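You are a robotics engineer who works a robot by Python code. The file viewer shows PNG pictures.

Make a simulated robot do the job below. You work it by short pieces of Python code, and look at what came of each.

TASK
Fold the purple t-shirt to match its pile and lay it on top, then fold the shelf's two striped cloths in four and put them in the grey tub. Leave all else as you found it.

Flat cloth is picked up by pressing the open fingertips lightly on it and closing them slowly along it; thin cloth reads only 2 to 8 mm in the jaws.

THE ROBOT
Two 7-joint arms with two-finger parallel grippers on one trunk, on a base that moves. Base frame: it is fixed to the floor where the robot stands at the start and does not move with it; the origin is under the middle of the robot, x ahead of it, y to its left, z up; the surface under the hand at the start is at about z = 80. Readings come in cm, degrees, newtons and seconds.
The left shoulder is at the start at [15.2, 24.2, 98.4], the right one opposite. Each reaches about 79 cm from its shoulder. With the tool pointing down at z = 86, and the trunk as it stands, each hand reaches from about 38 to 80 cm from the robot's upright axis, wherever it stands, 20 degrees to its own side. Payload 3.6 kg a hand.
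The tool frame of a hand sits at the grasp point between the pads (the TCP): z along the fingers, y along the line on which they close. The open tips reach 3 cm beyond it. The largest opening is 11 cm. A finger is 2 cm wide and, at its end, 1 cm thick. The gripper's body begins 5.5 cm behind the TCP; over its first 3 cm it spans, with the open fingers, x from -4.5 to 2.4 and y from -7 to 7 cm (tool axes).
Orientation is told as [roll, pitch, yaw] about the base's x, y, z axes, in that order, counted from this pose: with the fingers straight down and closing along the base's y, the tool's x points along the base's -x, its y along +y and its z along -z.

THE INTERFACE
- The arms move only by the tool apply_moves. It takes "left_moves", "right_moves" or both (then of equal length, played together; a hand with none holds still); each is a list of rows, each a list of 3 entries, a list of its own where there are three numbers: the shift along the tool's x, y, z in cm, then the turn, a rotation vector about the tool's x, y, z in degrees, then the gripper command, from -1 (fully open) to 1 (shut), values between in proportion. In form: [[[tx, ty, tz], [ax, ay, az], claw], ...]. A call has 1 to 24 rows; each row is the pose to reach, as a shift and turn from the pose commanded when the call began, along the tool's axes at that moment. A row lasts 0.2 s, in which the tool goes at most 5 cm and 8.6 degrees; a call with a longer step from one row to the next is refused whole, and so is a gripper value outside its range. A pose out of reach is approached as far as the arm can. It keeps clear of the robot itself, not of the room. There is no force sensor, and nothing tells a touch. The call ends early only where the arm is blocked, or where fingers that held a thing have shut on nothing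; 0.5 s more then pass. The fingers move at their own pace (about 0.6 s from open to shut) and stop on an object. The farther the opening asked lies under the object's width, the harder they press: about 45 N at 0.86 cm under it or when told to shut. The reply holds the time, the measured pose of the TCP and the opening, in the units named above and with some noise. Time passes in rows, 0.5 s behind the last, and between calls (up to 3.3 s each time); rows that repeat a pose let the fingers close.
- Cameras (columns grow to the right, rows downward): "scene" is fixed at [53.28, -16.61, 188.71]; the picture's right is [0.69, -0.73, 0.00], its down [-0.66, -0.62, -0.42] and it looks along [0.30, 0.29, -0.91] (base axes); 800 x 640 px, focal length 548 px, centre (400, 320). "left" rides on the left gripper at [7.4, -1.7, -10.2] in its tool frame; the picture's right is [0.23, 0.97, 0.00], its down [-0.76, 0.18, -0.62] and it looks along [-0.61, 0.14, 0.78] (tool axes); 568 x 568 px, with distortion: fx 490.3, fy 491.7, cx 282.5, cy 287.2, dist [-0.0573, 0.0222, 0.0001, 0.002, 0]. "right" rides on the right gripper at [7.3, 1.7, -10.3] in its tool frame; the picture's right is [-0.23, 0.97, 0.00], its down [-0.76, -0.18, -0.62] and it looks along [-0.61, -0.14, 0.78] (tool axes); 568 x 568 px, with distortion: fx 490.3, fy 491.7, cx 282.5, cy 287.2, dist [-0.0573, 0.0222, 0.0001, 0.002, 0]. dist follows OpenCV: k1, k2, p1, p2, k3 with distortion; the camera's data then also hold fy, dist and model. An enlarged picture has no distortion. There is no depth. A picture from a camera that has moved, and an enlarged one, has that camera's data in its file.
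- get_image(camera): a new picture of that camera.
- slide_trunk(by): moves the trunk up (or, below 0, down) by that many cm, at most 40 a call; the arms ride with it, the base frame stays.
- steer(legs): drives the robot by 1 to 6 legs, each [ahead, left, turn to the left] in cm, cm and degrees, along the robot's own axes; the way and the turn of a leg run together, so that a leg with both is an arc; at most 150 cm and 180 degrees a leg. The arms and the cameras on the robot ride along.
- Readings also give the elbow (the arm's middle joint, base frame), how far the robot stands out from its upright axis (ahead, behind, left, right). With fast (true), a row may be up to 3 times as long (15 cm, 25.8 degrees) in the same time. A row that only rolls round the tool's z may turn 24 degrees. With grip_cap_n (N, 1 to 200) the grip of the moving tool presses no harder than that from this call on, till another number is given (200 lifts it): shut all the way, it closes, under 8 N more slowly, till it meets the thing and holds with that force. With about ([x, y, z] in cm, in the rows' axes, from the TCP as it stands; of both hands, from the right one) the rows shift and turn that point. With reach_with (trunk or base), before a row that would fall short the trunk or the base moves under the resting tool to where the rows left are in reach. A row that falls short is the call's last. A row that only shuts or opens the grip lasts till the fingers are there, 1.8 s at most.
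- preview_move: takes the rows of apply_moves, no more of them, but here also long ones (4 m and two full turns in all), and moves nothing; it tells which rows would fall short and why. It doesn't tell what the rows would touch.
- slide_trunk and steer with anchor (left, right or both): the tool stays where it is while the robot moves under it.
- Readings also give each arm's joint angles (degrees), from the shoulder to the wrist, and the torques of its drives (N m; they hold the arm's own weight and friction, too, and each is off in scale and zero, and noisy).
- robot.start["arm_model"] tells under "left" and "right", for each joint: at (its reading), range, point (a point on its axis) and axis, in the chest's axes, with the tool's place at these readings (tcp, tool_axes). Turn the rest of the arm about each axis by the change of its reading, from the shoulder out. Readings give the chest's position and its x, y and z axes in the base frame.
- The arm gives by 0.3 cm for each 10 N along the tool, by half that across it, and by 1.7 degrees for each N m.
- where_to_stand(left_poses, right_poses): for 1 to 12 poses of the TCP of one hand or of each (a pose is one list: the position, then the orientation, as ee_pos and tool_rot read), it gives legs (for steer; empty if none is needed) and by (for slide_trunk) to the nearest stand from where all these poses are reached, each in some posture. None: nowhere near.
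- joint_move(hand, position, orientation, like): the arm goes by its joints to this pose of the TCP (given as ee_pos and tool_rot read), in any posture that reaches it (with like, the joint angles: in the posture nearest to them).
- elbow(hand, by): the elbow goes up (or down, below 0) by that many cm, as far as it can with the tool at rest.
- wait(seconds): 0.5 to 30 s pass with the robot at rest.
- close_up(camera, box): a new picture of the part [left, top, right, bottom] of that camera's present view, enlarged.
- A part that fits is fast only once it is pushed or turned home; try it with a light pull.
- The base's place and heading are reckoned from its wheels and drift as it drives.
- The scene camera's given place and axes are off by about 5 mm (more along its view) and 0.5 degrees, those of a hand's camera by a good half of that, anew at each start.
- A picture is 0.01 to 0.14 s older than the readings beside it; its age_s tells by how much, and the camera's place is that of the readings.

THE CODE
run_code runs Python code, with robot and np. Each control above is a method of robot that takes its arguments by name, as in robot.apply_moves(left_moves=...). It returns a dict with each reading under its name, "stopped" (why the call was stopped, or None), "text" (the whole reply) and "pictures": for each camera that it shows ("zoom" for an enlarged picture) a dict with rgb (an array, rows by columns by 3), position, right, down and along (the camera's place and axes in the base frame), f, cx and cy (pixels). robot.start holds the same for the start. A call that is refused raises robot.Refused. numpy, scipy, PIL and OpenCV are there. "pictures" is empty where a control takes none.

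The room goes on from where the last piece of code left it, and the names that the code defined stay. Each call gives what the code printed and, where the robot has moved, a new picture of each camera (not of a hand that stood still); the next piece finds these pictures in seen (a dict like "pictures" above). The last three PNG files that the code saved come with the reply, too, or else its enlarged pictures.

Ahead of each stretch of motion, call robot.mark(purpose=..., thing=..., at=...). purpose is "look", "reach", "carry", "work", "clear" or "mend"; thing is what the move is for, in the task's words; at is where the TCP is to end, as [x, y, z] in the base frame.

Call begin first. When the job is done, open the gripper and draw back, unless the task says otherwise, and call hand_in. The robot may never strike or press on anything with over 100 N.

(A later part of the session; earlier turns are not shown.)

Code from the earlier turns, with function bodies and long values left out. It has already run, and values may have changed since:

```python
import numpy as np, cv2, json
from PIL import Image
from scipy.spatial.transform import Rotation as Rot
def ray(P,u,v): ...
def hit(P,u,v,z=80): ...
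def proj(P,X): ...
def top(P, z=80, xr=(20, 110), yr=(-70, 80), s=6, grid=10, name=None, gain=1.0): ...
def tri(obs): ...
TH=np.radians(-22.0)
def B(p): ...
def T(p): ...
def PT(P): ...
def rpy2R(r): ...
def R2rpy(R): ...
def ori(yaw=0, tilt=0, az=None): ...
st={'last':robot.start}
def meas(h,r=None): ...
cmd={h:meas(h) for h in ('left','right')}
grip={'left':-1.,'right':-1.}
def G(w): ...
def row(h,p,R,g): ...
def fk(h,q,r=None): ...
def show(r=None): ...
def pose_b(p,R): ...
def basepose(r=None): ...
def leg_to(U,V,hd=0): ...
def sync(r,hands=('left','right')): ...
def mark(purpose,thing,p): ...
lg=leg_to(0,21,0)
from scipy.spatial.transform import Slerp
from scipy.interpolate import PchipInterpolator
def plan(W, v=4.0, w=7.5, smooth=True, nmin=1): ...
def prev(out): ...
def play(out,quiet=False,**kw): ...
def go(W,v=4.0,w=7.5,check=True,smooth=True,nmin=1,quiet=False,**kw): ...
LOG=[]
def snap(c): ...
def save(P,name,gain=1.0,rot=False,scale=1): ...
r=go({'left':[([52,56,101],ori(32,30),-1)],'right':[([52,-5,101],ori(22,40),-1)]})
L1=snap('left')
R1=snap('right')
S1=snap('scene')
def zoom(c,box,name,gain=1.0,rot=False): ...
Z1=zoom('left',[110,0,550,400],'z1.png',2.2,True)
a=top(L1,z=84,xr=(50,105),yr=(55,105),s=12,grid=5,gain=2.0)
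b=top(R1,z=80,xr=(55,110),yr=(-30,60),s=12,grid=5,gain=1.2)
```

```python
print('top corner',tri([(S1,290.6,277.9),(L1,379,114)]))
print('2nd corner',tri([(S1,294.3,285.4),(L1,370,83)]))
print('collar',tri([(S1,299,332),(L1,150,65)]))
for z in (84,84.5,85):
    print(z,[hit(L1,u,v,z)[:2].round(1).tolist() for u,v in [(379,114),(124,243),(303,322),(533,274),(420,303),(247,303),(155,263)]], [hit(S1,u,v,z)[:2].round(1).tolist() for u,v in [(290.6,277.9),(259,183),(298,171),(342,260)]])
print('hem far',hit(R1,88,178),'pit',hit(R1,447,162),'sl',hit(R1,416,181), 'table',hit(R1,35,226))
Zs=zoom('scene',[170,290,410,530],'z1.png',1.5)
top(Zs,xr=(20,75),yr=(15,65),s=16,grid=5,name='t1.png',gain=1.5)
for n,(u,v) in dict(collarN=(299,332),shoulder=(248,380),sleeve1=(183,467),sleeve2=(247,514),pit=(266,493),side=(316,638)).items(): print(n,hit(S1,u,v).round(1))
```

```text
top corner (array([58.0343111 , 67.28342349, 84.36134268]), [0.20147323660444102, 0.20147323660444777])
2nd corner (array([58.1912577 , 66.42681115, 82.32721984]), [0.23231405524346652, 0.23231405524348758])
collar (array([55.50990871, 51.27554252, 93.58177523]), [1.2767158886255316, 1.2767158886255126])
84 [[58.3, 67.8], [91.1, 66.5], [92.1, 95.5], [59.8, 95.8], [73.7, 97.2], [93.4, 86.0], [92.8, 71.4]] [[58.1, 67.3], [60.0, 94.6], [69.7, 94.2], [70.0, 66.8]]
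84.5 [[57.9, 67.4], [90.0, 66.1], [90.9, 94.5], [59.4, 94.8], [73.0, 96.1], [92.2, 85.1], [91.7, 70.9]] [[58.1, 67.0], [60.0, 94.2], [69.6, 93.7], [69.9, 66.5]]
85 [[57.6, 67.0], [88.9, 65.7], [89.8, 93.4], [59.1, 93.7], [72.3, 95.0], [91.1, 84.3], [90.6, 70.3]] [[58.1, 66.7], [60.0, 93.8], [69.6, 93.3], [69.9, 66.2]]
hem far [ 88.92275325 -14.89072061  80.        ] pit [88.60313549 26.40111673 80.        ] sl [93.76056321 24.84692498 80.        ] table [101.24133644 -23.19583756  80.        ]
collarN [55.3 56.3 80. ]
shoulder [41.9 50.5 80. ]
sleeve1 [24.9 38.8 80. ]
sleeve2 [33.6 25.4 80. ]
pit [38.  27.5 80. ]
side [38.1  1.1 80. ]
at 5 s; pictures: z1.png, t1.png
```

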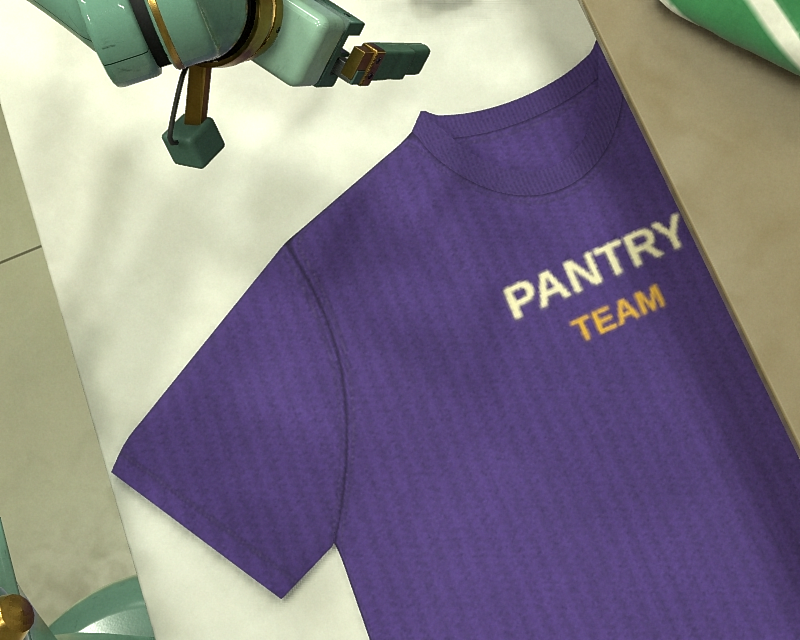

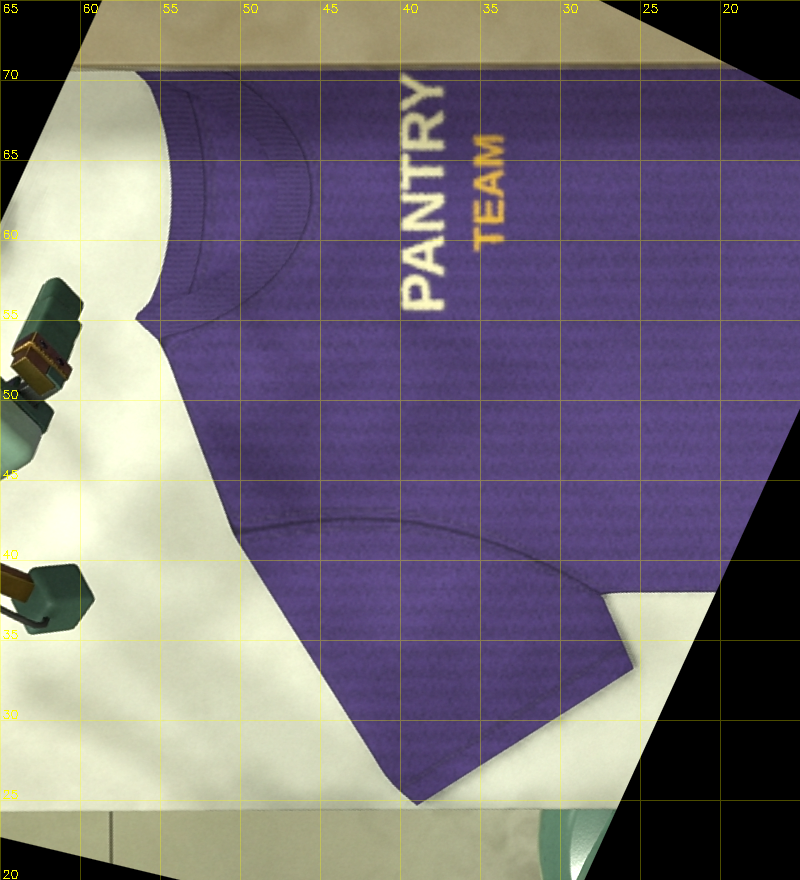

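```python
CAM={'left':dict(position=np.array([7.4,-1.7,-10.2]),right=np.array([0.23,0.97,0]),down=np.array([-0.76,0.18,-0.62]),along=np.array([-0.61,0.14,0.78]))}
def toolcam(h,P):
    p,R=meas(h); Q=dict(P); Q['position']=R.T@(P['position']-p)
    for k in ('right','down','along'): Q[k]=R.T@P[k]
    return Q
def hity(Q,u,v,y):
    o,d=ray(Q,u,v); return o+d*(y-o[1])/d[1]
TC={'left':toolcam('left',L1),'right':toolcam('right',R1)}
print([hity(TC['left'],u,v,y).round(2) for u,v,y in [(459,226,5.5),(435,271,5.5),(101,149,-5.5),(101,208,-5.5)]])
print([hity(TC['right'],u,v,y).round(2) for u,v,y in [(465,138,5.5),(465,200,5.5),(104,219,-5.5),(127,265,-5.5)]])
g=G(4.5)
W={'left':[([49,51,87],ori(-90,0),g)],'right':[([49,-12.6,87],ori(90,0),g)]}
out=plan(W)
# preview of the rest of the flip, relative to the base as it stands
full={h:list(out[h][::2])+[out[h][-1]] for h in out}
for U,z,tl in [(49,83,0),(49,95,5),(49,108,15),(56,104,20),(62,95,25),(68,83,25)]:
    full['left'].append((np.array([U,51,z]),ori(-90,tl,0),1)); full['right'].append((np.array([U,-12.6,z]),ori(90,tl,0),1))
if prev(full):
    mark('reach','purple t-shirt',[49,51,83]); play(out)
```

```text
[array([0.8 , 5.5 , 2.83]), array([-1.01,  5.5 ,  2.85]), array([ 0.77, -5.5 ,  2.99]), array([-1.22, -5.5 ,  3.04])]
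[array([0.95, 5.5 , 3.49]), array([-1.15,  5.5 ,  3.55]), array([ 1.21, -5.5 ,  2.73]), array([-0.53, -5.5 ,  2.67])]
preview 16 rows: every row is in reach
t 9.0 stopped None base [8.08, 19.82, -21.6] trunk [-10.5, 65.8] chest [13.4 21.6 99.1]
left [48.93 50.95 87.07] rpy [  0.3   0.  -90. ] w 4.49 elb [ 30.5  72.8 101.3] err [-0.07 -0.05  0.07]
   q [121.7, 64.9, -86.3, 120.3, 141.8, -122.0, 8.0] tq [10.01, -0.86, 7.16, -1.24, 0.05, 0.0, 0.06]
right [ 48.96 -12.65  87.07] rpy [ 0.1 -0.1 89.8] w 4.51 elb [ 28.1 -31.2  98.2] err [-0.04 -0.05  0.07]
   q [106.0, 71.4, -68.0, 118.3, 145.5, -133.3, 7.1] tq [10.21, 0.27, 6.19, -0.68, 0.03, -0.16, 0.0]
at 9 s; pictures: scene, right, left
```

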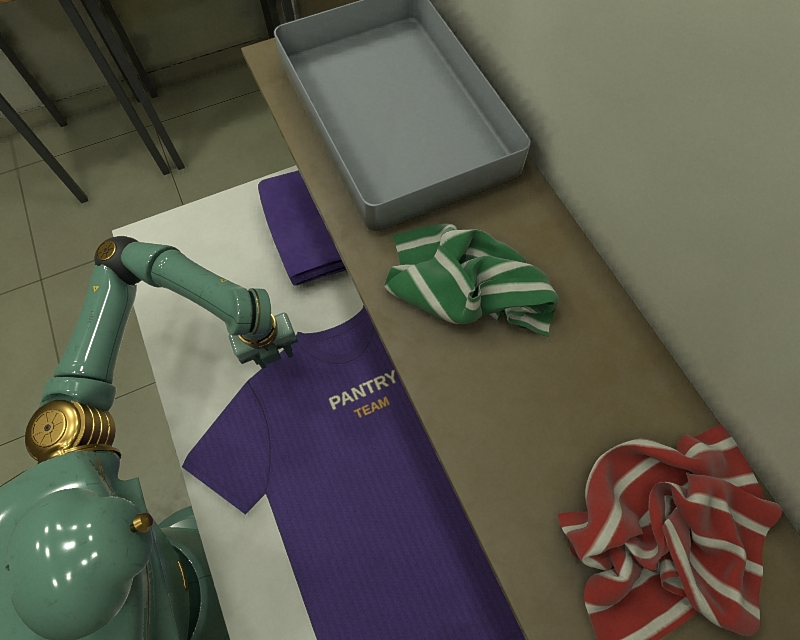

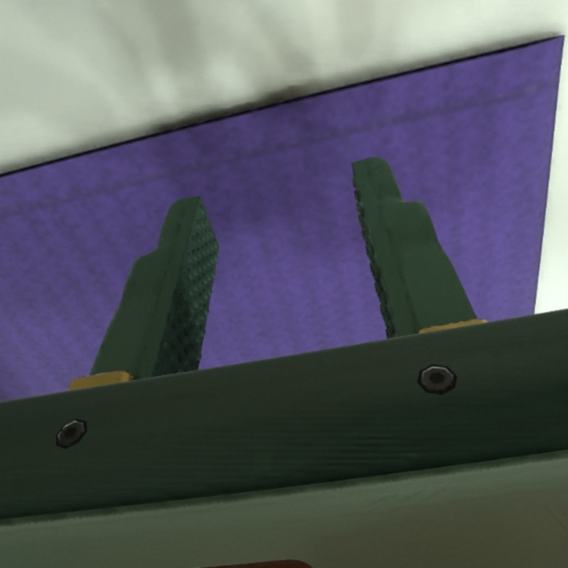

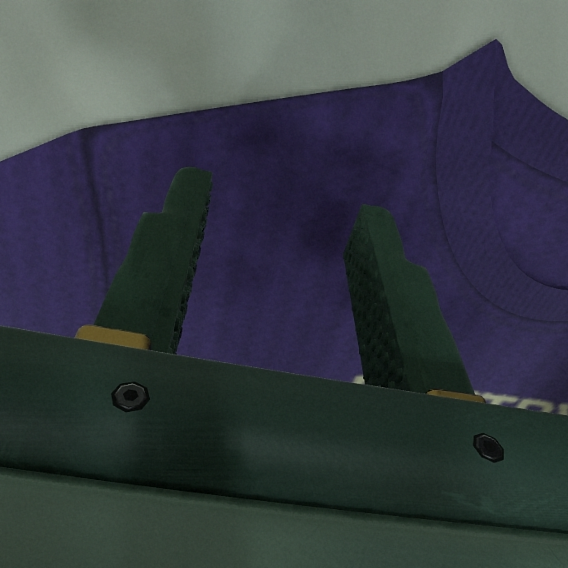

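```python
L2=snap('left'); R2=snap('right')
print([hity(TC['left'],u,v,y).round(2) for u,v,y in [(362,206,2.25),(344,254,2.25),(212,171,-2.25)]])
print([hity(TC['right'],u,v,y).round(2) for u,v,y in [(353,162,2.25),(199,196,-2.25),(219,245,-2.25)]])
print('L',[hit(L2,u,v).round(2) for u,v in [(497,39),(83,129),(290,98)]])
print('R',[hit(R2,u,v).round(2) for u,v in [(563,37),(280,102),(2,175)]])
print(tri([(S1,299,332),(L2,497,39)]), tri([(S1,248,380),(L2,83,129)]))
```

```text
[array([0.87, 2.25, 2.63]), array([-0.91,  2.25,  2.63]), array([ 1.21, -2.25,  2.16])]
[array([0.62, 2.25, 4.15]), array([ 1.48, -2.25,  2.28]), array([-0.34, -2.25,  2.43])]
L [array([54.84, 56.54, 80.  ]), array([41.56, 50.38, 80.  ]), array([48.68, 53.1 , 80.  ])]
R [array([ 39.11, -14.73,  80.  ]), array([ 48.6 , -14.75,  80.  ]), array([ 59.72, -14.66,  80.  ])]
(array([55.22122481, 56.54292213, 79.38729122]), [0.1257594501945707, 0.12575945019458135]) (array([41.80023626, 50.46933409, 80.24393228]), [0.15526593183602475, 0.15526593183601128])
at 9 s; pictures: none, as the robot has not moved
```

```python
def force(h,r0,r1):
    tcp,Rt,pts,axs=fk(h,r1[h+'_joint angles'],r1)
    J=np.array([np.cross(axs[i],(tcp+3*Rt[:,2]-pts[i])/100) for i in range(7)])
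    dt=np.array(r1[h+'_joint torques'])-np.array(r0[h+'_joint torques'])
    F=-np.linalg.lstsq(J,dt,rcond=None)[0]
    jz=J[:,2]; return F.round(1),round(float(-jz@dt/(jz@jz)),1)
r0=st['last']
r=go({'left':[([49,51.2,82.9],)],'right':[([49,-12.7,82.9],)]},v=1.5)
print(force('left',r0,r),force('right',r0,r))
```

```text
preview 3 rows: every row is in reach
t 10.1 stopped None base [8.08, 19.82, -21.6] trunk [-10.5, 65.8] chest [13.4 21.6 99.2]
left [48.9  51.14 83.11] rpy [  0.4   0.  -90. ] w 4.49 elb [30.2 73.1 99.4] err [-0.1  -0.06  0.21]
   q [114.7, 66.0, -86.0, 121.8, 133.1, -116.4, 4.6] tq [8.8, -0.19, 6.14, -0.32, 0.28, 0.06, 0.07]
right [ 48.87 -12.65  83.22] rpy [-0.1  0.  89.8] w 4.51 elb [ 27.5 -31.4  96.7] err [-0.13  0.05  0.32]
   q [98.1, 72.4, -66.7, 119.9, 135.8, -125.8, 1.8] tq [7.97, 0.5, 4.1, 0.03, 0.17, -0.06, 0.04]
(array([ 3.8, -1. ,  1.4]), 3.6) (array([2.8, 0.1, 5.3]), 6.9)
at 10 s; pictures: scene, right, left
```

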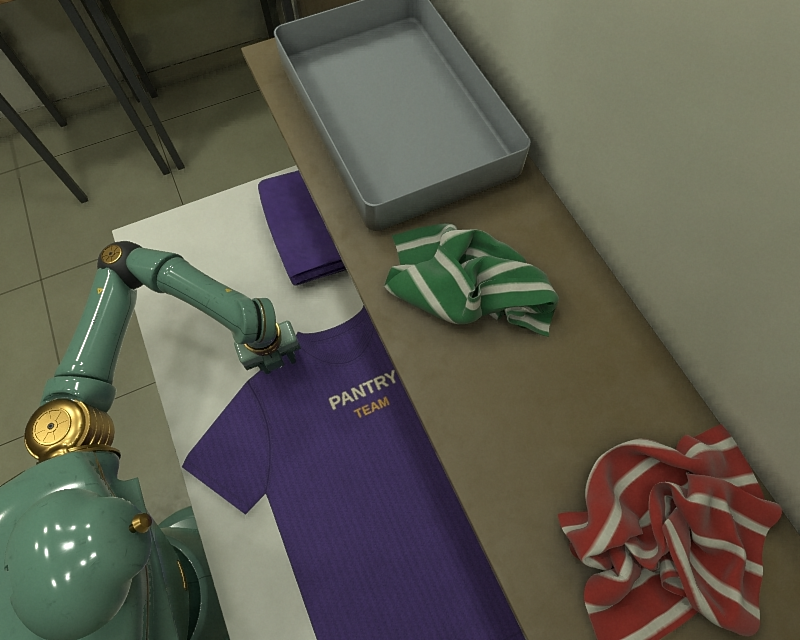

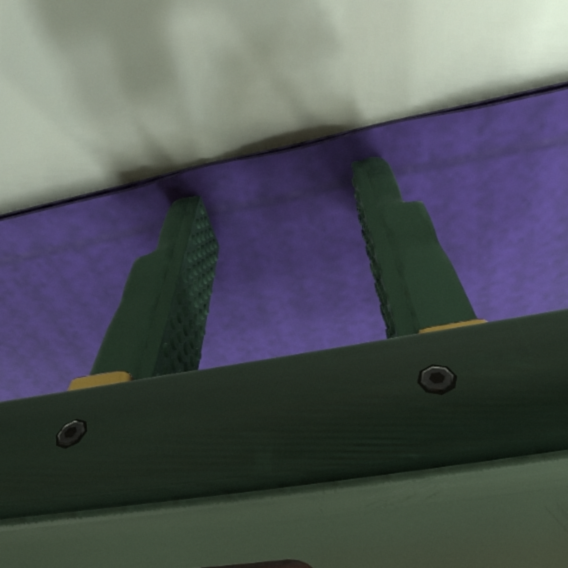

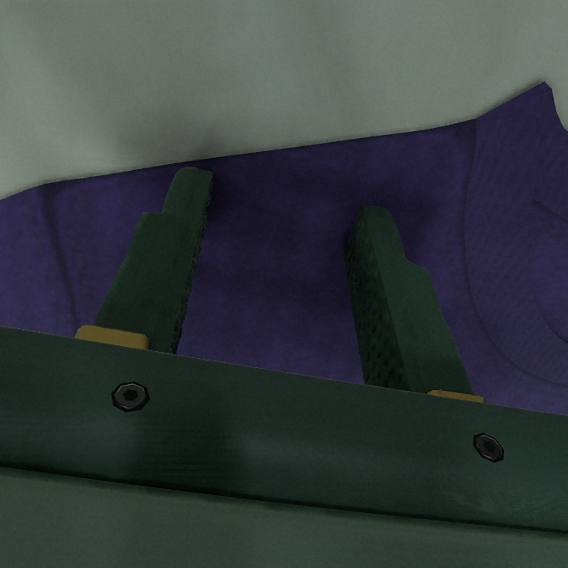

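```python
mark('work','purple t-shirt',[49,51.2,82.8])
out=plan({'left':[([49,51.2,82.8],None,1)],'right':[(None,None,1)]},nmin=8)
for h in out: out[h]+= [out[h][-1]]*2
r=play(out)
```

```text
t 13.7 stopped None base [8.08, 19.82, -21.6] trunk [-10.5, 65.8] chest [13.4 21.6 99.1]
left [48.92 51.12 83.11] rpy [  0.   -0.1 -89.9] w 0.35 elb [30.3 73.2 99.4] err [-0.08 -0.08  0.31]
   q [114.7, 65.8, -86.1, 121.5, 133.5, -116.6, 4.6] tq [7.55, 0.17, 5.23, -0.52, 0.08, -0.18, 0.06]
right [ 48.84 -12.62  83.24] rpy [-0.5 -0.1 89.8] w 0.37 elb [ 27.4 -31.5  96.7] err [-0.16  0.08  0.34]
   q [97.9, 72.6, -66.4, 120.2, 135.4, -125.3, 1.5] tq [7.65, 1.39, 4.21, -0.27, -0.17, -0.27, 0.03]
at 14 s; pictures: scene, right, left
```

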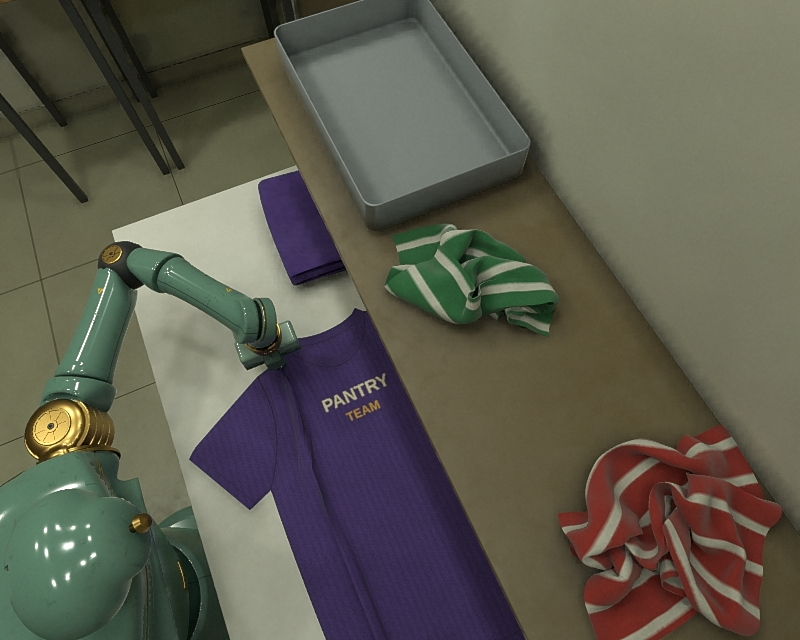

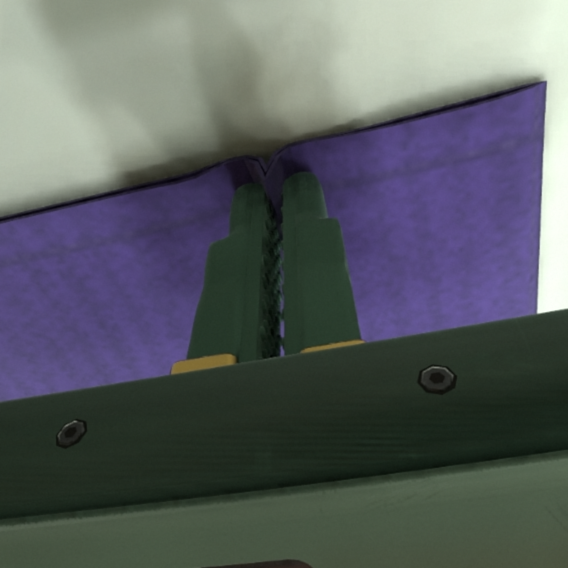

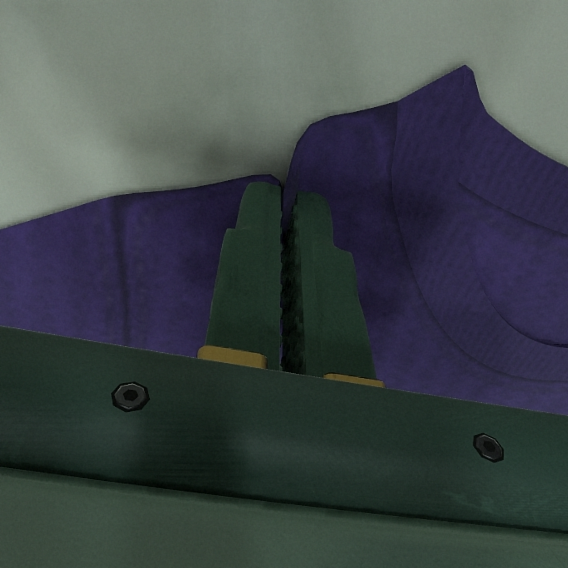

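```python
def both(U,z,tl,VL=51.0,VR=-12.5): return {'left':(np.array([U,VL,z]),ori(-90,tl,0),1),'right':(np.array([U,VR,z]),ori(90,tl,0),1)}
def seq(*ps): return {h:[p[h] for p in ps] for h in ps[0]}
for U,z,tl in [(42,112,0),(42,118,15),(42,124,30),(42,130,45),(42,136,60),(38,136,60),(45,136,75)]:
    print(U,z,tl,end=' '); prev(plan(seq(both(47,95,0),both(U,z,tl))))
for U in (-5,5,15):
    r=robot.where_to_stand(left_poses=[pose_b([U,51,110],ori(-90,0)),pose_b([U+20,51,110],ori(-90,0))],right_poses=[pose_b([U,-12,110],ori(90,0)),pose_b([U+20,-12,110],ori(90,0))]); print(U,repr(r['text']))
```

```text
42 112 0 preview 8 rows: left hand would fall short: row 5, 6, 7, 8 (row 5: joint 1, 5 at its end (1 is at the shoulder); short by 2.1 cm and 0.0 degrees; another posture of the arm reaches the last pose; with reach_with the robot looks for a place from which the rows are in reach)
right hand would fall short: row 5, 6, 7, 8 (row 5: joint 1, 5 at its end (1 is at the shoulder); short by 3.1 cm and 0.0 degrees; another posture of the arm reaches the last pose; with reach_with the robot looks for a place from which the rows are in reach)
42 118 15 preview 9 rows: left hand would fall short: row 5, 6, 7, 8, 9 (row 5: joint 1, 5 at its end (1 is at the shoulder); short by 1.6 cm and 1.0 degrees; another posture of the arm reaches the last pose; with reach_with the robot looks for a place from which the rows are in reach)
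right hand would fall short: row 5, 6, 7, 8, 9 (row 5: joint 1, 5 at its end (1 is at the shoulder); short by 3.0 cm and 2.0 degrees; another posture of the arm reaches the last pose; with reach_with the robot looks for a place from which the rows are in reach)
42 124 30 preview 11 rows: left hand would fall short: row 6, 7, 8, 9, 10, 11 (row 6: joint 1, 5 at its end (1 is at the shoulder); short by 2.5 cm and 2.0 degrees; another posture of the arm reaches the last pose; with reach_with the robot looks for a place from which the rows are in reach)
right hand would fall short: row 5, 6, 7, 8, 9, 10, 11 (row 5: joint 1, 5 at its end (1 is at the shoulder); short by 0.7 cm and 0.0 degrees; another posture of the arm reaches the last pose; with reach_with the robot looks for a place from which the rows are in reach)
42 130 45 preview 12 rows: left hand would fall short: row 6, 7, 8, 9, 10, 11, 12 (row 6: joint 1, 5 at its end (1 is at the shoulder); short by 1.1 cm and 1.0 degrees; another posture of the arm reaches the last pose; with reach_with the robot looks for a place from which the rows are in reach)
right hand would fall short: row 6, 7, 8, 9, 10, 11, 12 (row 6: joint 1, 5 at its end (1 is at the shoulder); short by 4.0 cm and 5.0 degrees; another posture of the arm reaches the last pose; with reach_with the robot looks for a place from which the rows are in reach)
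42 136 60 preview 14 rows: left hand would fall short: row 8, 9, 10, 11, 12, 13, 14 (row 8: joint 1, 5 at its end (1 is at the shoulder); short by 4.0 cm and 5.0 degrees; another posture of the arm reaches the last pose; with reach_with the robot looks for a place from which the rows are in reach)
right hand would fall short: row 6, 7, 8, 9, 10, 11, 12, 13, 14 (row 6: joint 1, 5 at its end (1 is at the shoulder); short by 1.1 cm and 1.0 degrees; another posture of the arm reaches the last pose; with reach_with the robot looks for a place from which the rows are in reach)
38 136 60 preview 14 rows: left hand would fall short: row 7, 8, 9, 10, 11, 12, 13, 14 (row 7: joint 1, 5 at its end (1 is at the shoulder); short by 3.0 cm and 4.0 degrees; another posture of the arm reaches the last pose; with reach_with the robot looks for a place from which the rows are in reach)
right hand would fall short: row 6, 7, 8, 9, 10, 11, 12, 13, 14 (row 6: joint 1, 5 at its end (1 is at the shoulder); short by 2.5 cm and 3.0 degrees; another posture of the arm reaches the last pose; with reach_with the robot looks for a place from which the rows are in reach)
45 136 75 preview 14 rows: every row is in reach
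-5 'legs: []\nby: 0.0'
5 'legs: []\nby: 0.0'
15 'legs: []\nby: 0.0'
at 14 s; pictures: scene
```

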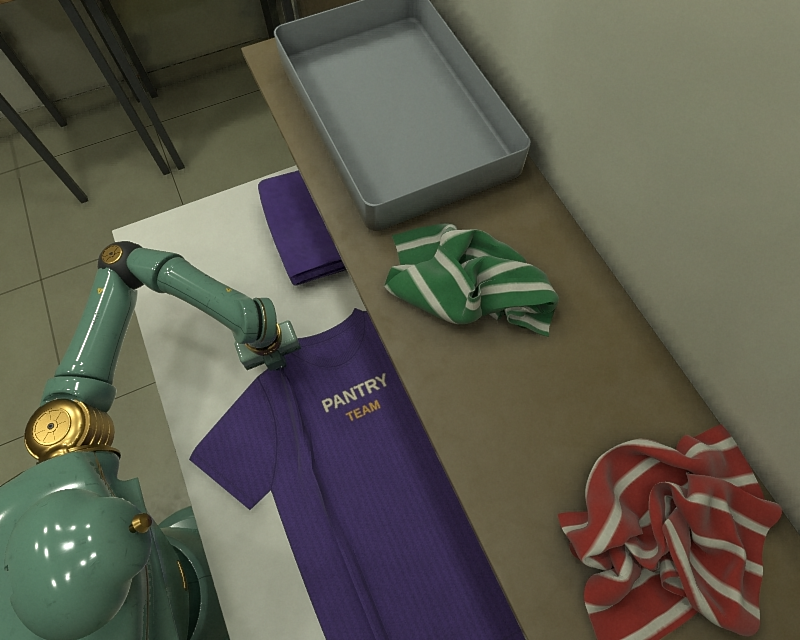

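```python
mark('work','purple t-shirt',[43,51,136])
r=go(seq(both(48,87,0),both(43,96,0)),v=3)
```

```text
preview 5 rows: every row is in reach
t 15.4 stopped None base [8.08, 19.82, -21.6] trunk [-10.5, 65.8] chest [13.5 21.6 99.1]
left [42.93 50.96 96.06] rpy [  0.   -0.3 -89.8] w 0.35 elb [ 26.1  73.5 107.8] err [-0.07 -0.04  0.06]
   q [154.1, 67.3, -103.0, 125.2, 163.7, -127.2, 14.0] tq [8.01, -5.25, 6.17, -3.33, -0.05, -0.05, 0.01]
right [ 42.91 -12.51  96.  ] rpy [-0.3 -0.2 89.9] w 0.37 elb [ 22.7 -31.8 107. ] err [-0.09 -0.01  0.  ]
   q [169.8, 74.0, -120.0, 123.7, 163.6, -129.9, 6.2] tq [7.18, -8.94, 5.69, -2.73, 0.03, -0.37, 0.08]
at 16 s; pictures: scene, right, left
```

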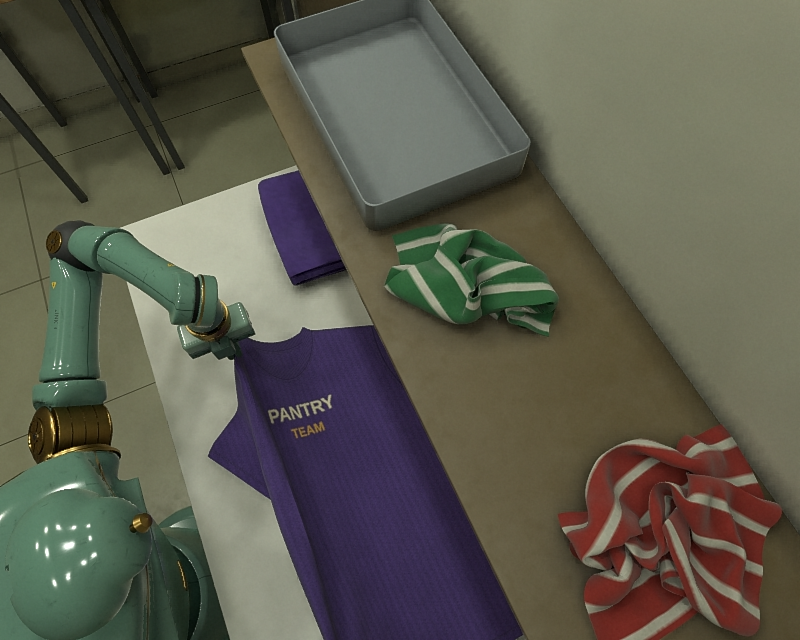

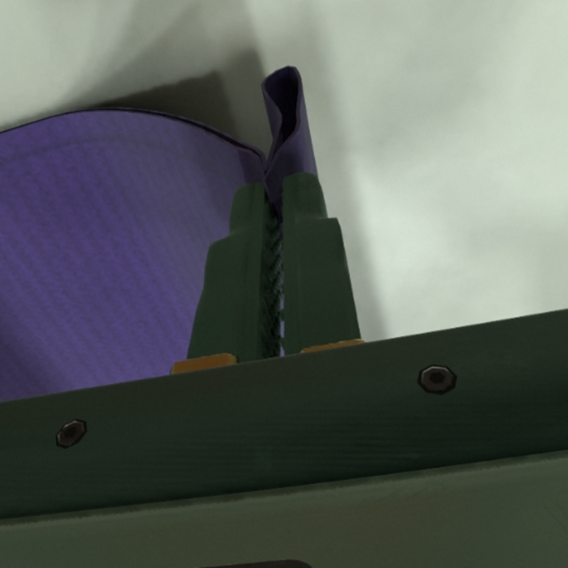

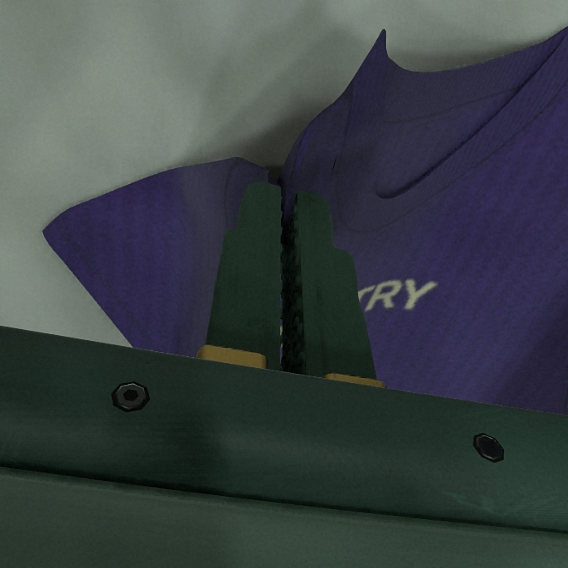

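```python
def trunk(by,**kw):
    r=robot.slide_trunk(by=by,**kw); sync(r); show(); return r
r=trunk(39); print(r['chest axes'], r['stands out'])
```

```text
t 22.3 stopped None base [8.08, 19.82, -21.6] trunk [-49.5, 26.8] chest [  1.1  21.5 138.1]
left [ 42.94  50.89 135.01] rpy [  0.3   0.  -90. ] w 0.35 elb [ 21.2  69.2 147.7] err [0. 0. 0.]
   q [120.2, 53.6, -99.1, 99.5, 152.9, -125.6, 0.1] tq [11.67, -3.02, 7.33, -2.37, -0.13, -0.14, -0.01]
right [ 42.95 -12.46 134.96] rpy [-0.3  0.  90. ] w 0.37 elb [ 19.3 -28.  147.2] err [0. 0. 0.]
   q [123.4, 59.5, -103.1, 98.2, 152.8, -127.2, -5.7] tq [12.62, -4.76, 6.09, -1.6, -0.04, -0.37, 0.06]
[[0.9294, -0.3678, -0.03], [0.368, 0.9298, 0.0], [0.0279, -0.011, 0.9996]] [49.0, 30.0, 54.0, 56.0]
at 23 s; pictures: scene, right, left
```

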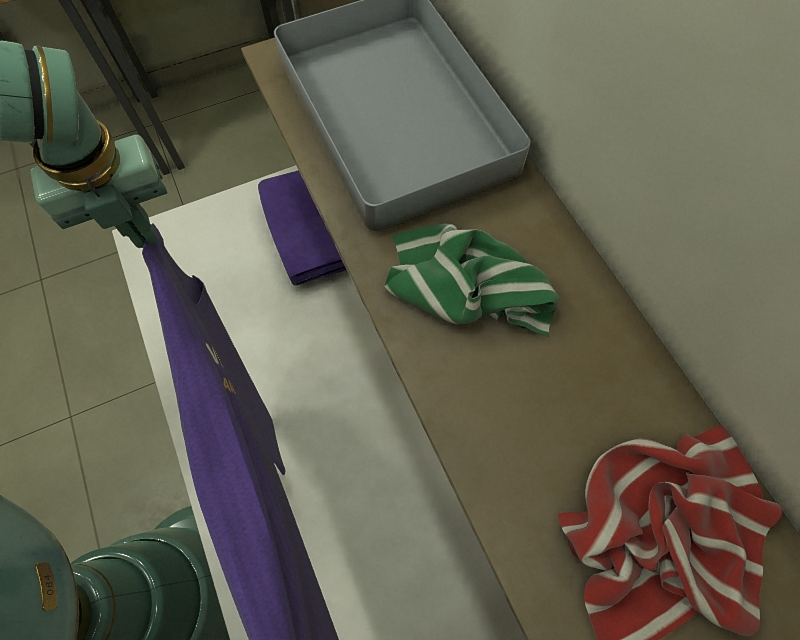

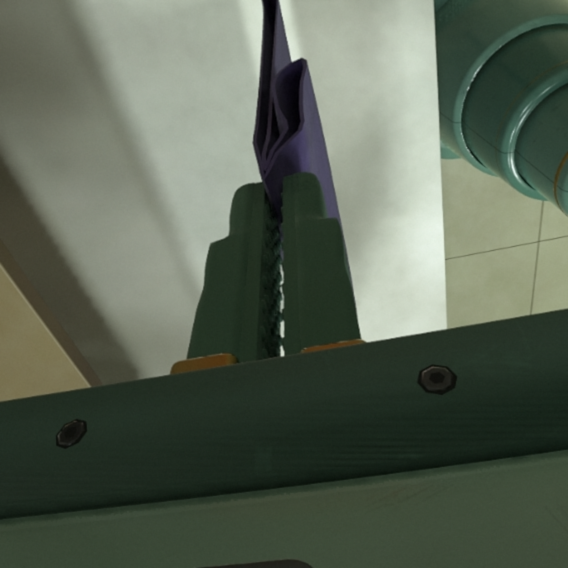

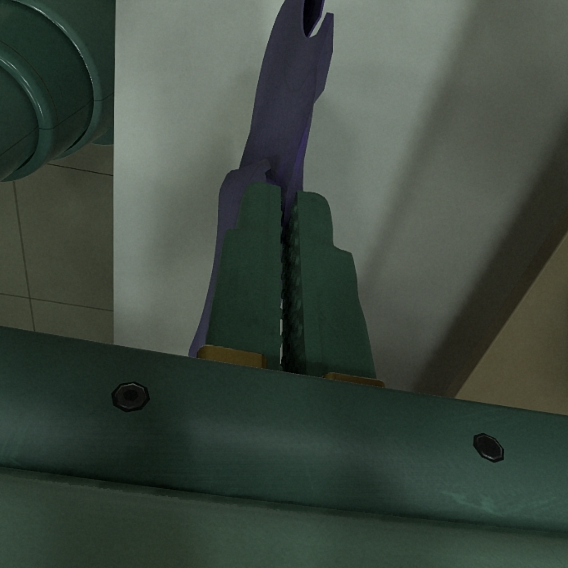

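```python
L3=snap('left'); R3=snap('right'); S3=snap('scene')
Za=zoom('left',[430,220,568,420],'z1.png',2.0); Zb=zoom('right',[0,240,130,400],'z2.png',1.5)
for z in (112,114,115,116,117,118,120):
    print(z,'L',[hit(L3,u,v,z)[:2].round(1).tolist() for u,v in [(567,236),(456,397)]],'R',[hit(R3,u,v,z)[:2].round(1).tolist() for u,v in [(1,266),(89,386)]],'S',[hit(S3,u,v,z)[:2].round(1).tolist() for u,v in [(243,48),(526,638)]])
print([hit(L3,u,v).round(1) for u,v in [(115,5),(113,340)]],[hit(R3,u,v).round(1) for u,v in [(435,5),(445,325)]])
```

```text
112 L [[68.7, 42.7], [68.8, 21.8]] R [[70.1, -1.9], [70.0, 14.1]] S [[66.6, 103.8], [66.5, -8.5]]
114 L [[67.1, 43.7], [67.1, 24.0]] R [[68.4, -3.0], [68.3, 12.0]] S [[66.3, 101.2], [66.2, -8.2]]
115 L [[66.3, 44.1], [66.3, 25.1]] R [[67.5, -3.5], [67.4, 11.0]] S [[66.2, 99.9], [66.1, -8.0]]
116 L [[65.4, 44.6], [65.5, 26.2]] R [[66.6, -4.1], [66.6, 10.0]] S [[66.0, 98.6], [65.9, -7.9]]
117 L [[64.6, 45.1], [64.7, 27.3]] R [[65.8, -4.6], [65.7, 9.0]] S [[65.9, 97.3], [65.8, -7.7]]
118 L [[63.8, 45.5], [63.8, 28.4]] R [[64.9, -5.2], [64.8, 7.9]] S [[65.7, 96.0], [65.6, -7.5]]
120 L [[62.1, 46.5], [62.2, 30.6]] R [[63.2, -6.3], [63.1, 5.9]] S [[65.5, 93.4], [65.4, -7.2]]
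[array([24.1, 44.7, 80. ]), array([ 25. , -11.9,  80. ])] [array([25.7, -6.5, 80. ]), array([26.1, 46.3, 80. ])]
at 23 s; pictures: z1.png, z2.png
```

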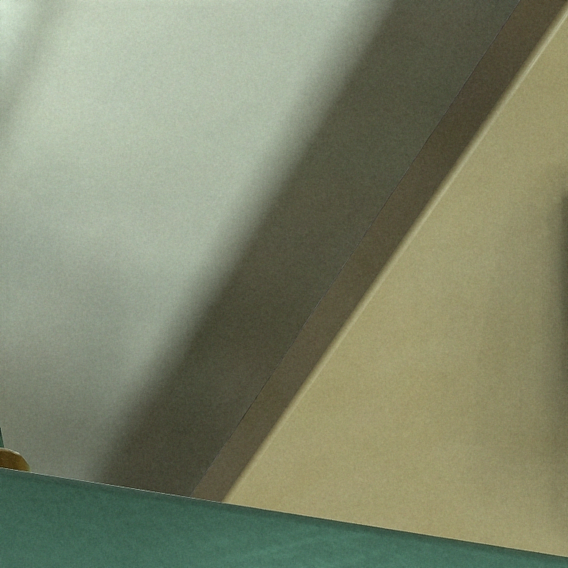

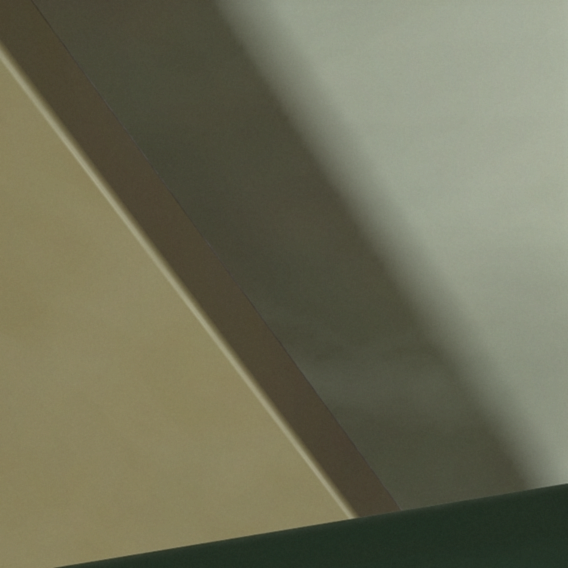

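```python
for U in (10,0,-10,-20):
    r=robot.where_to_stand(left_poses=[pose_b([U,26,100],ori(0,90))],right_poses=[pose_b([U,16,100],ori(0,90))]); print(U,repr(r['text']))
```

```text
code18:3: UserWarning: Gimbal lock detected. Setting third angle to zero since it is not possible to uniquely determine all angles.
  r=robot.where_to_stand(left_poses=[pose_b([U,26,100],ori(0,90))],right_poses=[pose_b([U,16,100],ori(0,90))]); print(U,repr(r['text']))
10 'legs: [[-22.5, 0.0, 0.0]]\nby: 0.0'
0 'legs: [[-30.0, 0.0, 0.0]]\nby: 0.0'
-10 'legs: []\nby: -40.0'
-20 'legs: [[-52.5, 0.0, 0.0]]\nby: 0.0'
at 23 s; pictures: scene
```

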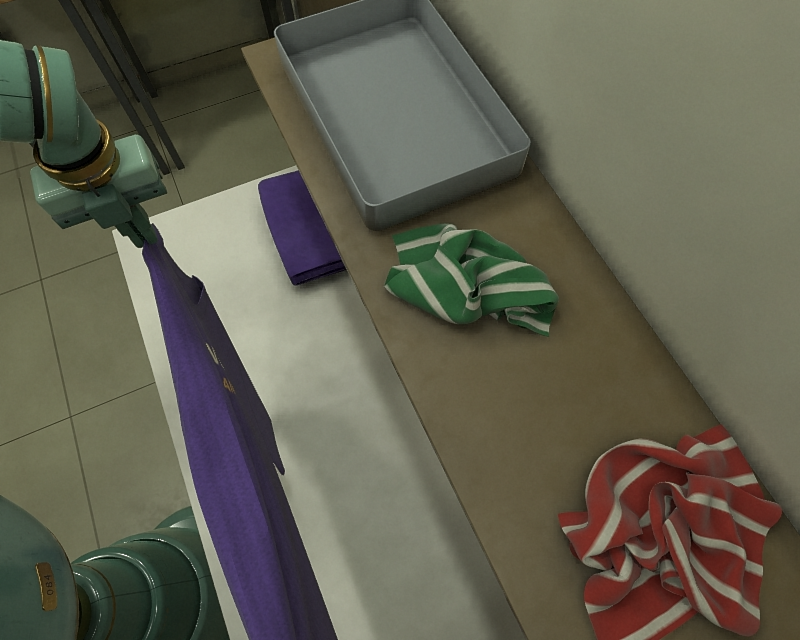

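```python
def steer(U,V,hd=0,**kw):
    lg=[float(x) for x in leg_to(U,V,hd)]
    r=robot.steer(legs=[lg],**kw); sync(r); print('leg',lg,'base',np.round(basepose(),2)); show(); return r
mark('work','purple t-shirt',[19,51,107])
r=steer(-24,21.3,0.3)
r=trunk(-28); print(r['chest axes'], r['stands out'])
```

```text
leg [-24.07, 0.04, -0.1] base [-23.53  21.18  -0.1 ]
t 24.9 stopped None base [-13.88, 28.45, -22.1] trunk [-49.5, 26.8] chest [-22.5  21.2 138.2]
left [ 19.36  50.47 134.96] rpy [  0.    0.  -90.1] w 0.35 elb [ -2.4  68.8 147.7] err [0. 0. 0.]
   q [120.3, 53.5, -99.2, 99.3, 153.3, -125.8, 0.2] tq [12.58, -3.17, 7.38, -2.36, 0.08, -0.22, 0.03]
right [ 19.19 -12.95 134.96] rpy [ 0.3 -0.2 89.8] w 0.37 elb [ -4.6 -28.3 147.2] err [0. 0. 0.]
   q [123.5, 59.3, -103.3, 97.7, 153.5, -127.6, -5.7] tq [13.04, -5.37, 6.34, -1.93, 0.01, -0.36, 0.03]
t 29.3 stopped None base [-13.91, 28.46, -22.1] trunk [-21.5, 54.8] chest [-15.4  21.2 110.1]
left [ 19.1   50.48 107.13] rpy [ -0.1   0.  -90.1] w 0.35 elb [  1.   71.7 118.2] err [0. 0. 0.]
   q [134.7, 62.3, -95.1, 115.6, 160.6, -130.6, 12.5] tq [9.76, -3.12, 7.2, -2.32, -0.08, -0.09, -0.01]
right [ 18.93 -12.96 107.09] rpy [ 0.4 -0.4 89.8] w 0.37 elb [ -1.5 -31.1 116.4] err [0. 0. 0.]
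   q [134.3, 69.6, -94.3, 113.8, 163.0, -137.6, 9.8] tq [9.42, -5.58, 5.76, -2.16, -0.14, -0.2, -0.01]
[[0.9026, -0.3601, -0.2359], [0.3706, 0.9288, 0.0], [0.2191, -0.0875, 0.9718]] [49.0, 30.0, 57.0, 59.0]
at 30 s; pictures: scene, right, left
```

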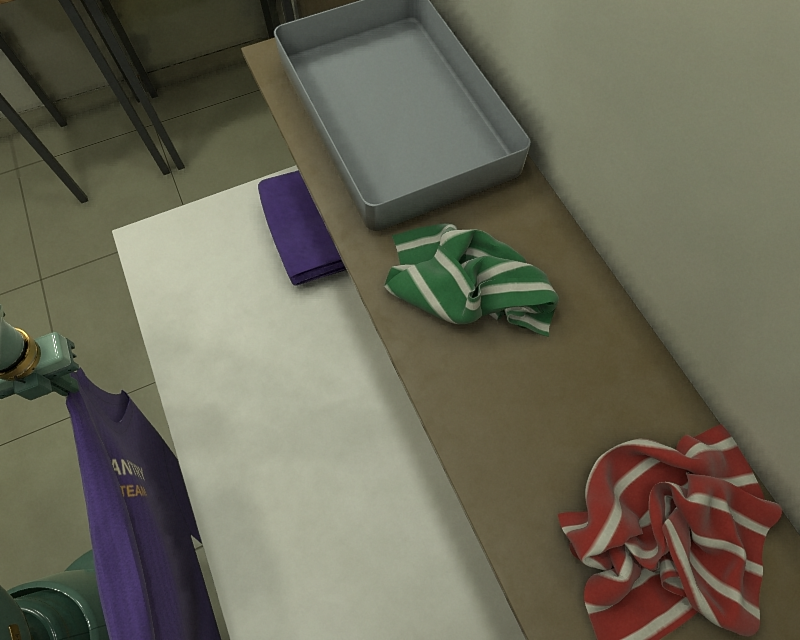

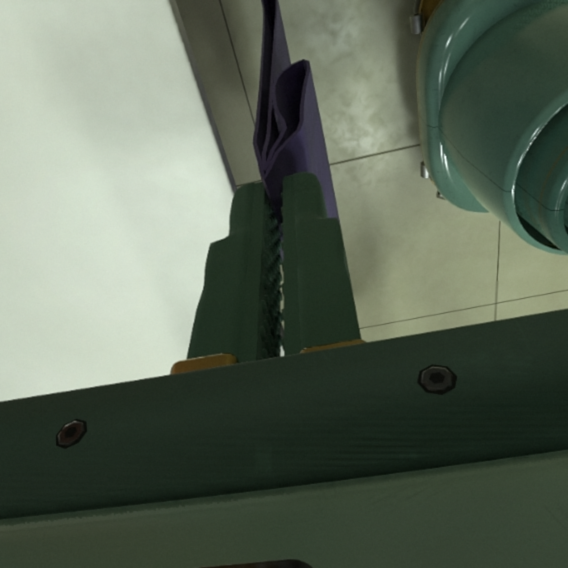

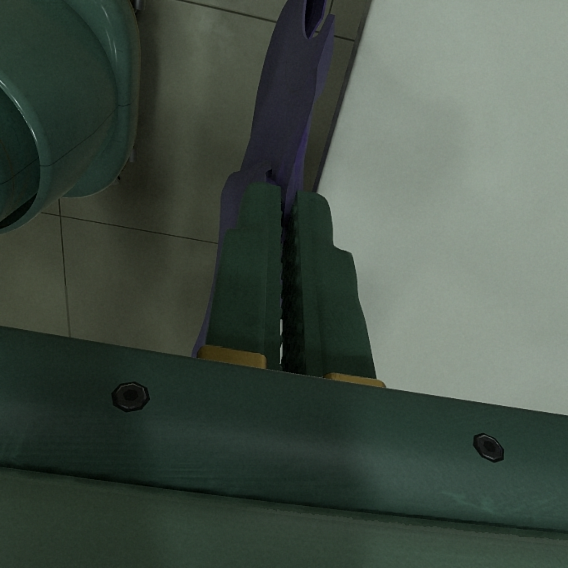

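```python
mark('work','purple t-shirt',[72,51,83.5])
r=steer(0,21.5,0)
VL=cmd['left'][0][1]; VR=cmd['right'][0][1]
prev(plan(seq(both(52,98,15,VL,VR),both(63,90,25,VL,VR),both(72,84,30,VL,VR))))
```

```text
leg [23.56, 0.34, 0.1] base [-0.24 21.54  0.1 ]
t 33.7 stopped None base [7.85, 20.06, -21.9] trunk [-21.4, 54.9] chest [  8.3  21.6 110.1]
left [ 42.69  50.91 107.09] rpy [ -0.1   0.  -90. ] w 0.35 elb [ 24.6  72.2 118.2] err [0. 0. 0.]
   q [134.6, 62.3, -95.1, 115.6, 160.4, -130.6, 12.5] tq [9.23, -3.09, 7.02, -2.33, -0.13, -0.1, 0.01]
right [ 42.62 -12.51 107.07] rpy [-0.1 -0.3 89.9] w 0.37 elb [ 22.2 -30.7 116.3] err [0. 0. 0.]
   q [134.2, 69.7, -94.2, 114.1, 162.4, -137.3, 9.7] tq [9.27, -5.12, 5.94, -1.68, -0.19, -0.2, 0.0]
preview 10 rows: every row is in reach
at 34 s; pictures: scene, right, left
```

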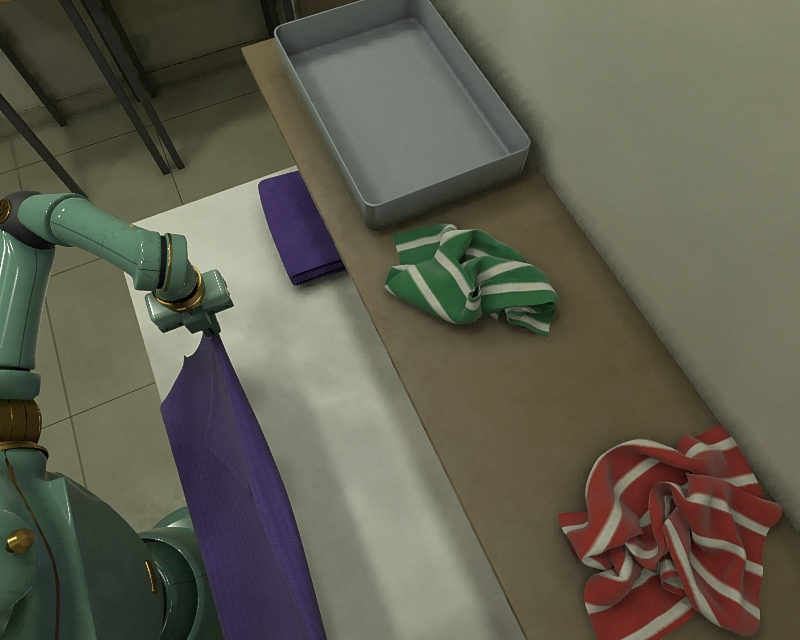

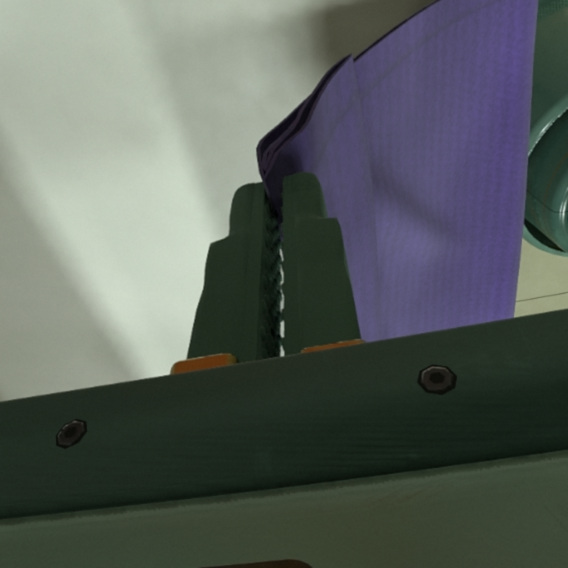

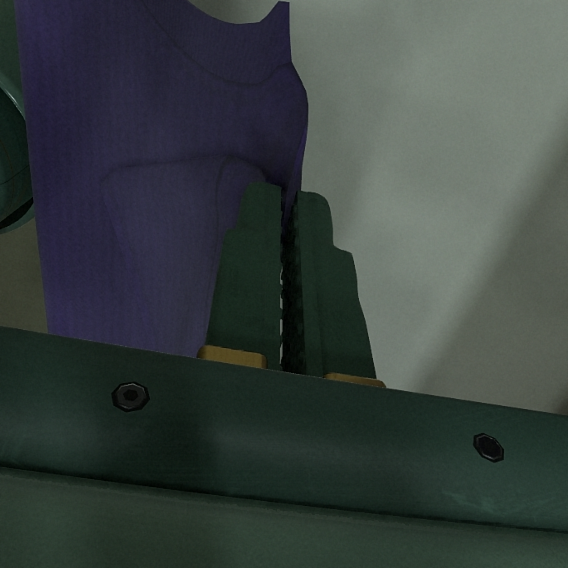

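```python
VL=51.1; VR=-12.6
r=go(seq(both(52,97,15,VL,VR),both(62,89,25,VL,VR),both(69,85,30,VL,VR)),v=3)
S4=snap('scene'); top(S4,xr=(15,80),yr=(-20,70),s=10,grid=5,name='t1.png',gain=1.6)
```

```text
preview 12 rows: every row is in reach
t 37.4 stopped None base [7.85, 20.06, -21.9] trunk [-21.4, 54.9] chest [  8.3  21.6 110. ]
left [69.01 51.09 84.96] rpy [ 29.7  -0.1 -90.3] w 0.33 elb [ 34.3  65.  104.3] err [ 0.01 -0.01 -0.04]
   q [90.7, 42.7, -84.0, 77.5, 82.9, -71.9, -30.6] tq [15.24, 1.57, 7.58, 0.77, -0.37, 0.27, 0.06]
right [ 68.99 -12.65  84.95] rpy [-29.7   0.1  90.2] w 0.35 elb [ 33.  -23.7 104.5] err [-0.01 -0.05 -0.05]
   q [90.0, 47.9, -83.0, 76.1, 85.2, -69.5, -37.8] tq [16.32, 0.51, 7.0, 0.73, -0.42, 0.19, 0.07]
at 38 s; pictures: scene, right, left, t1.png
```

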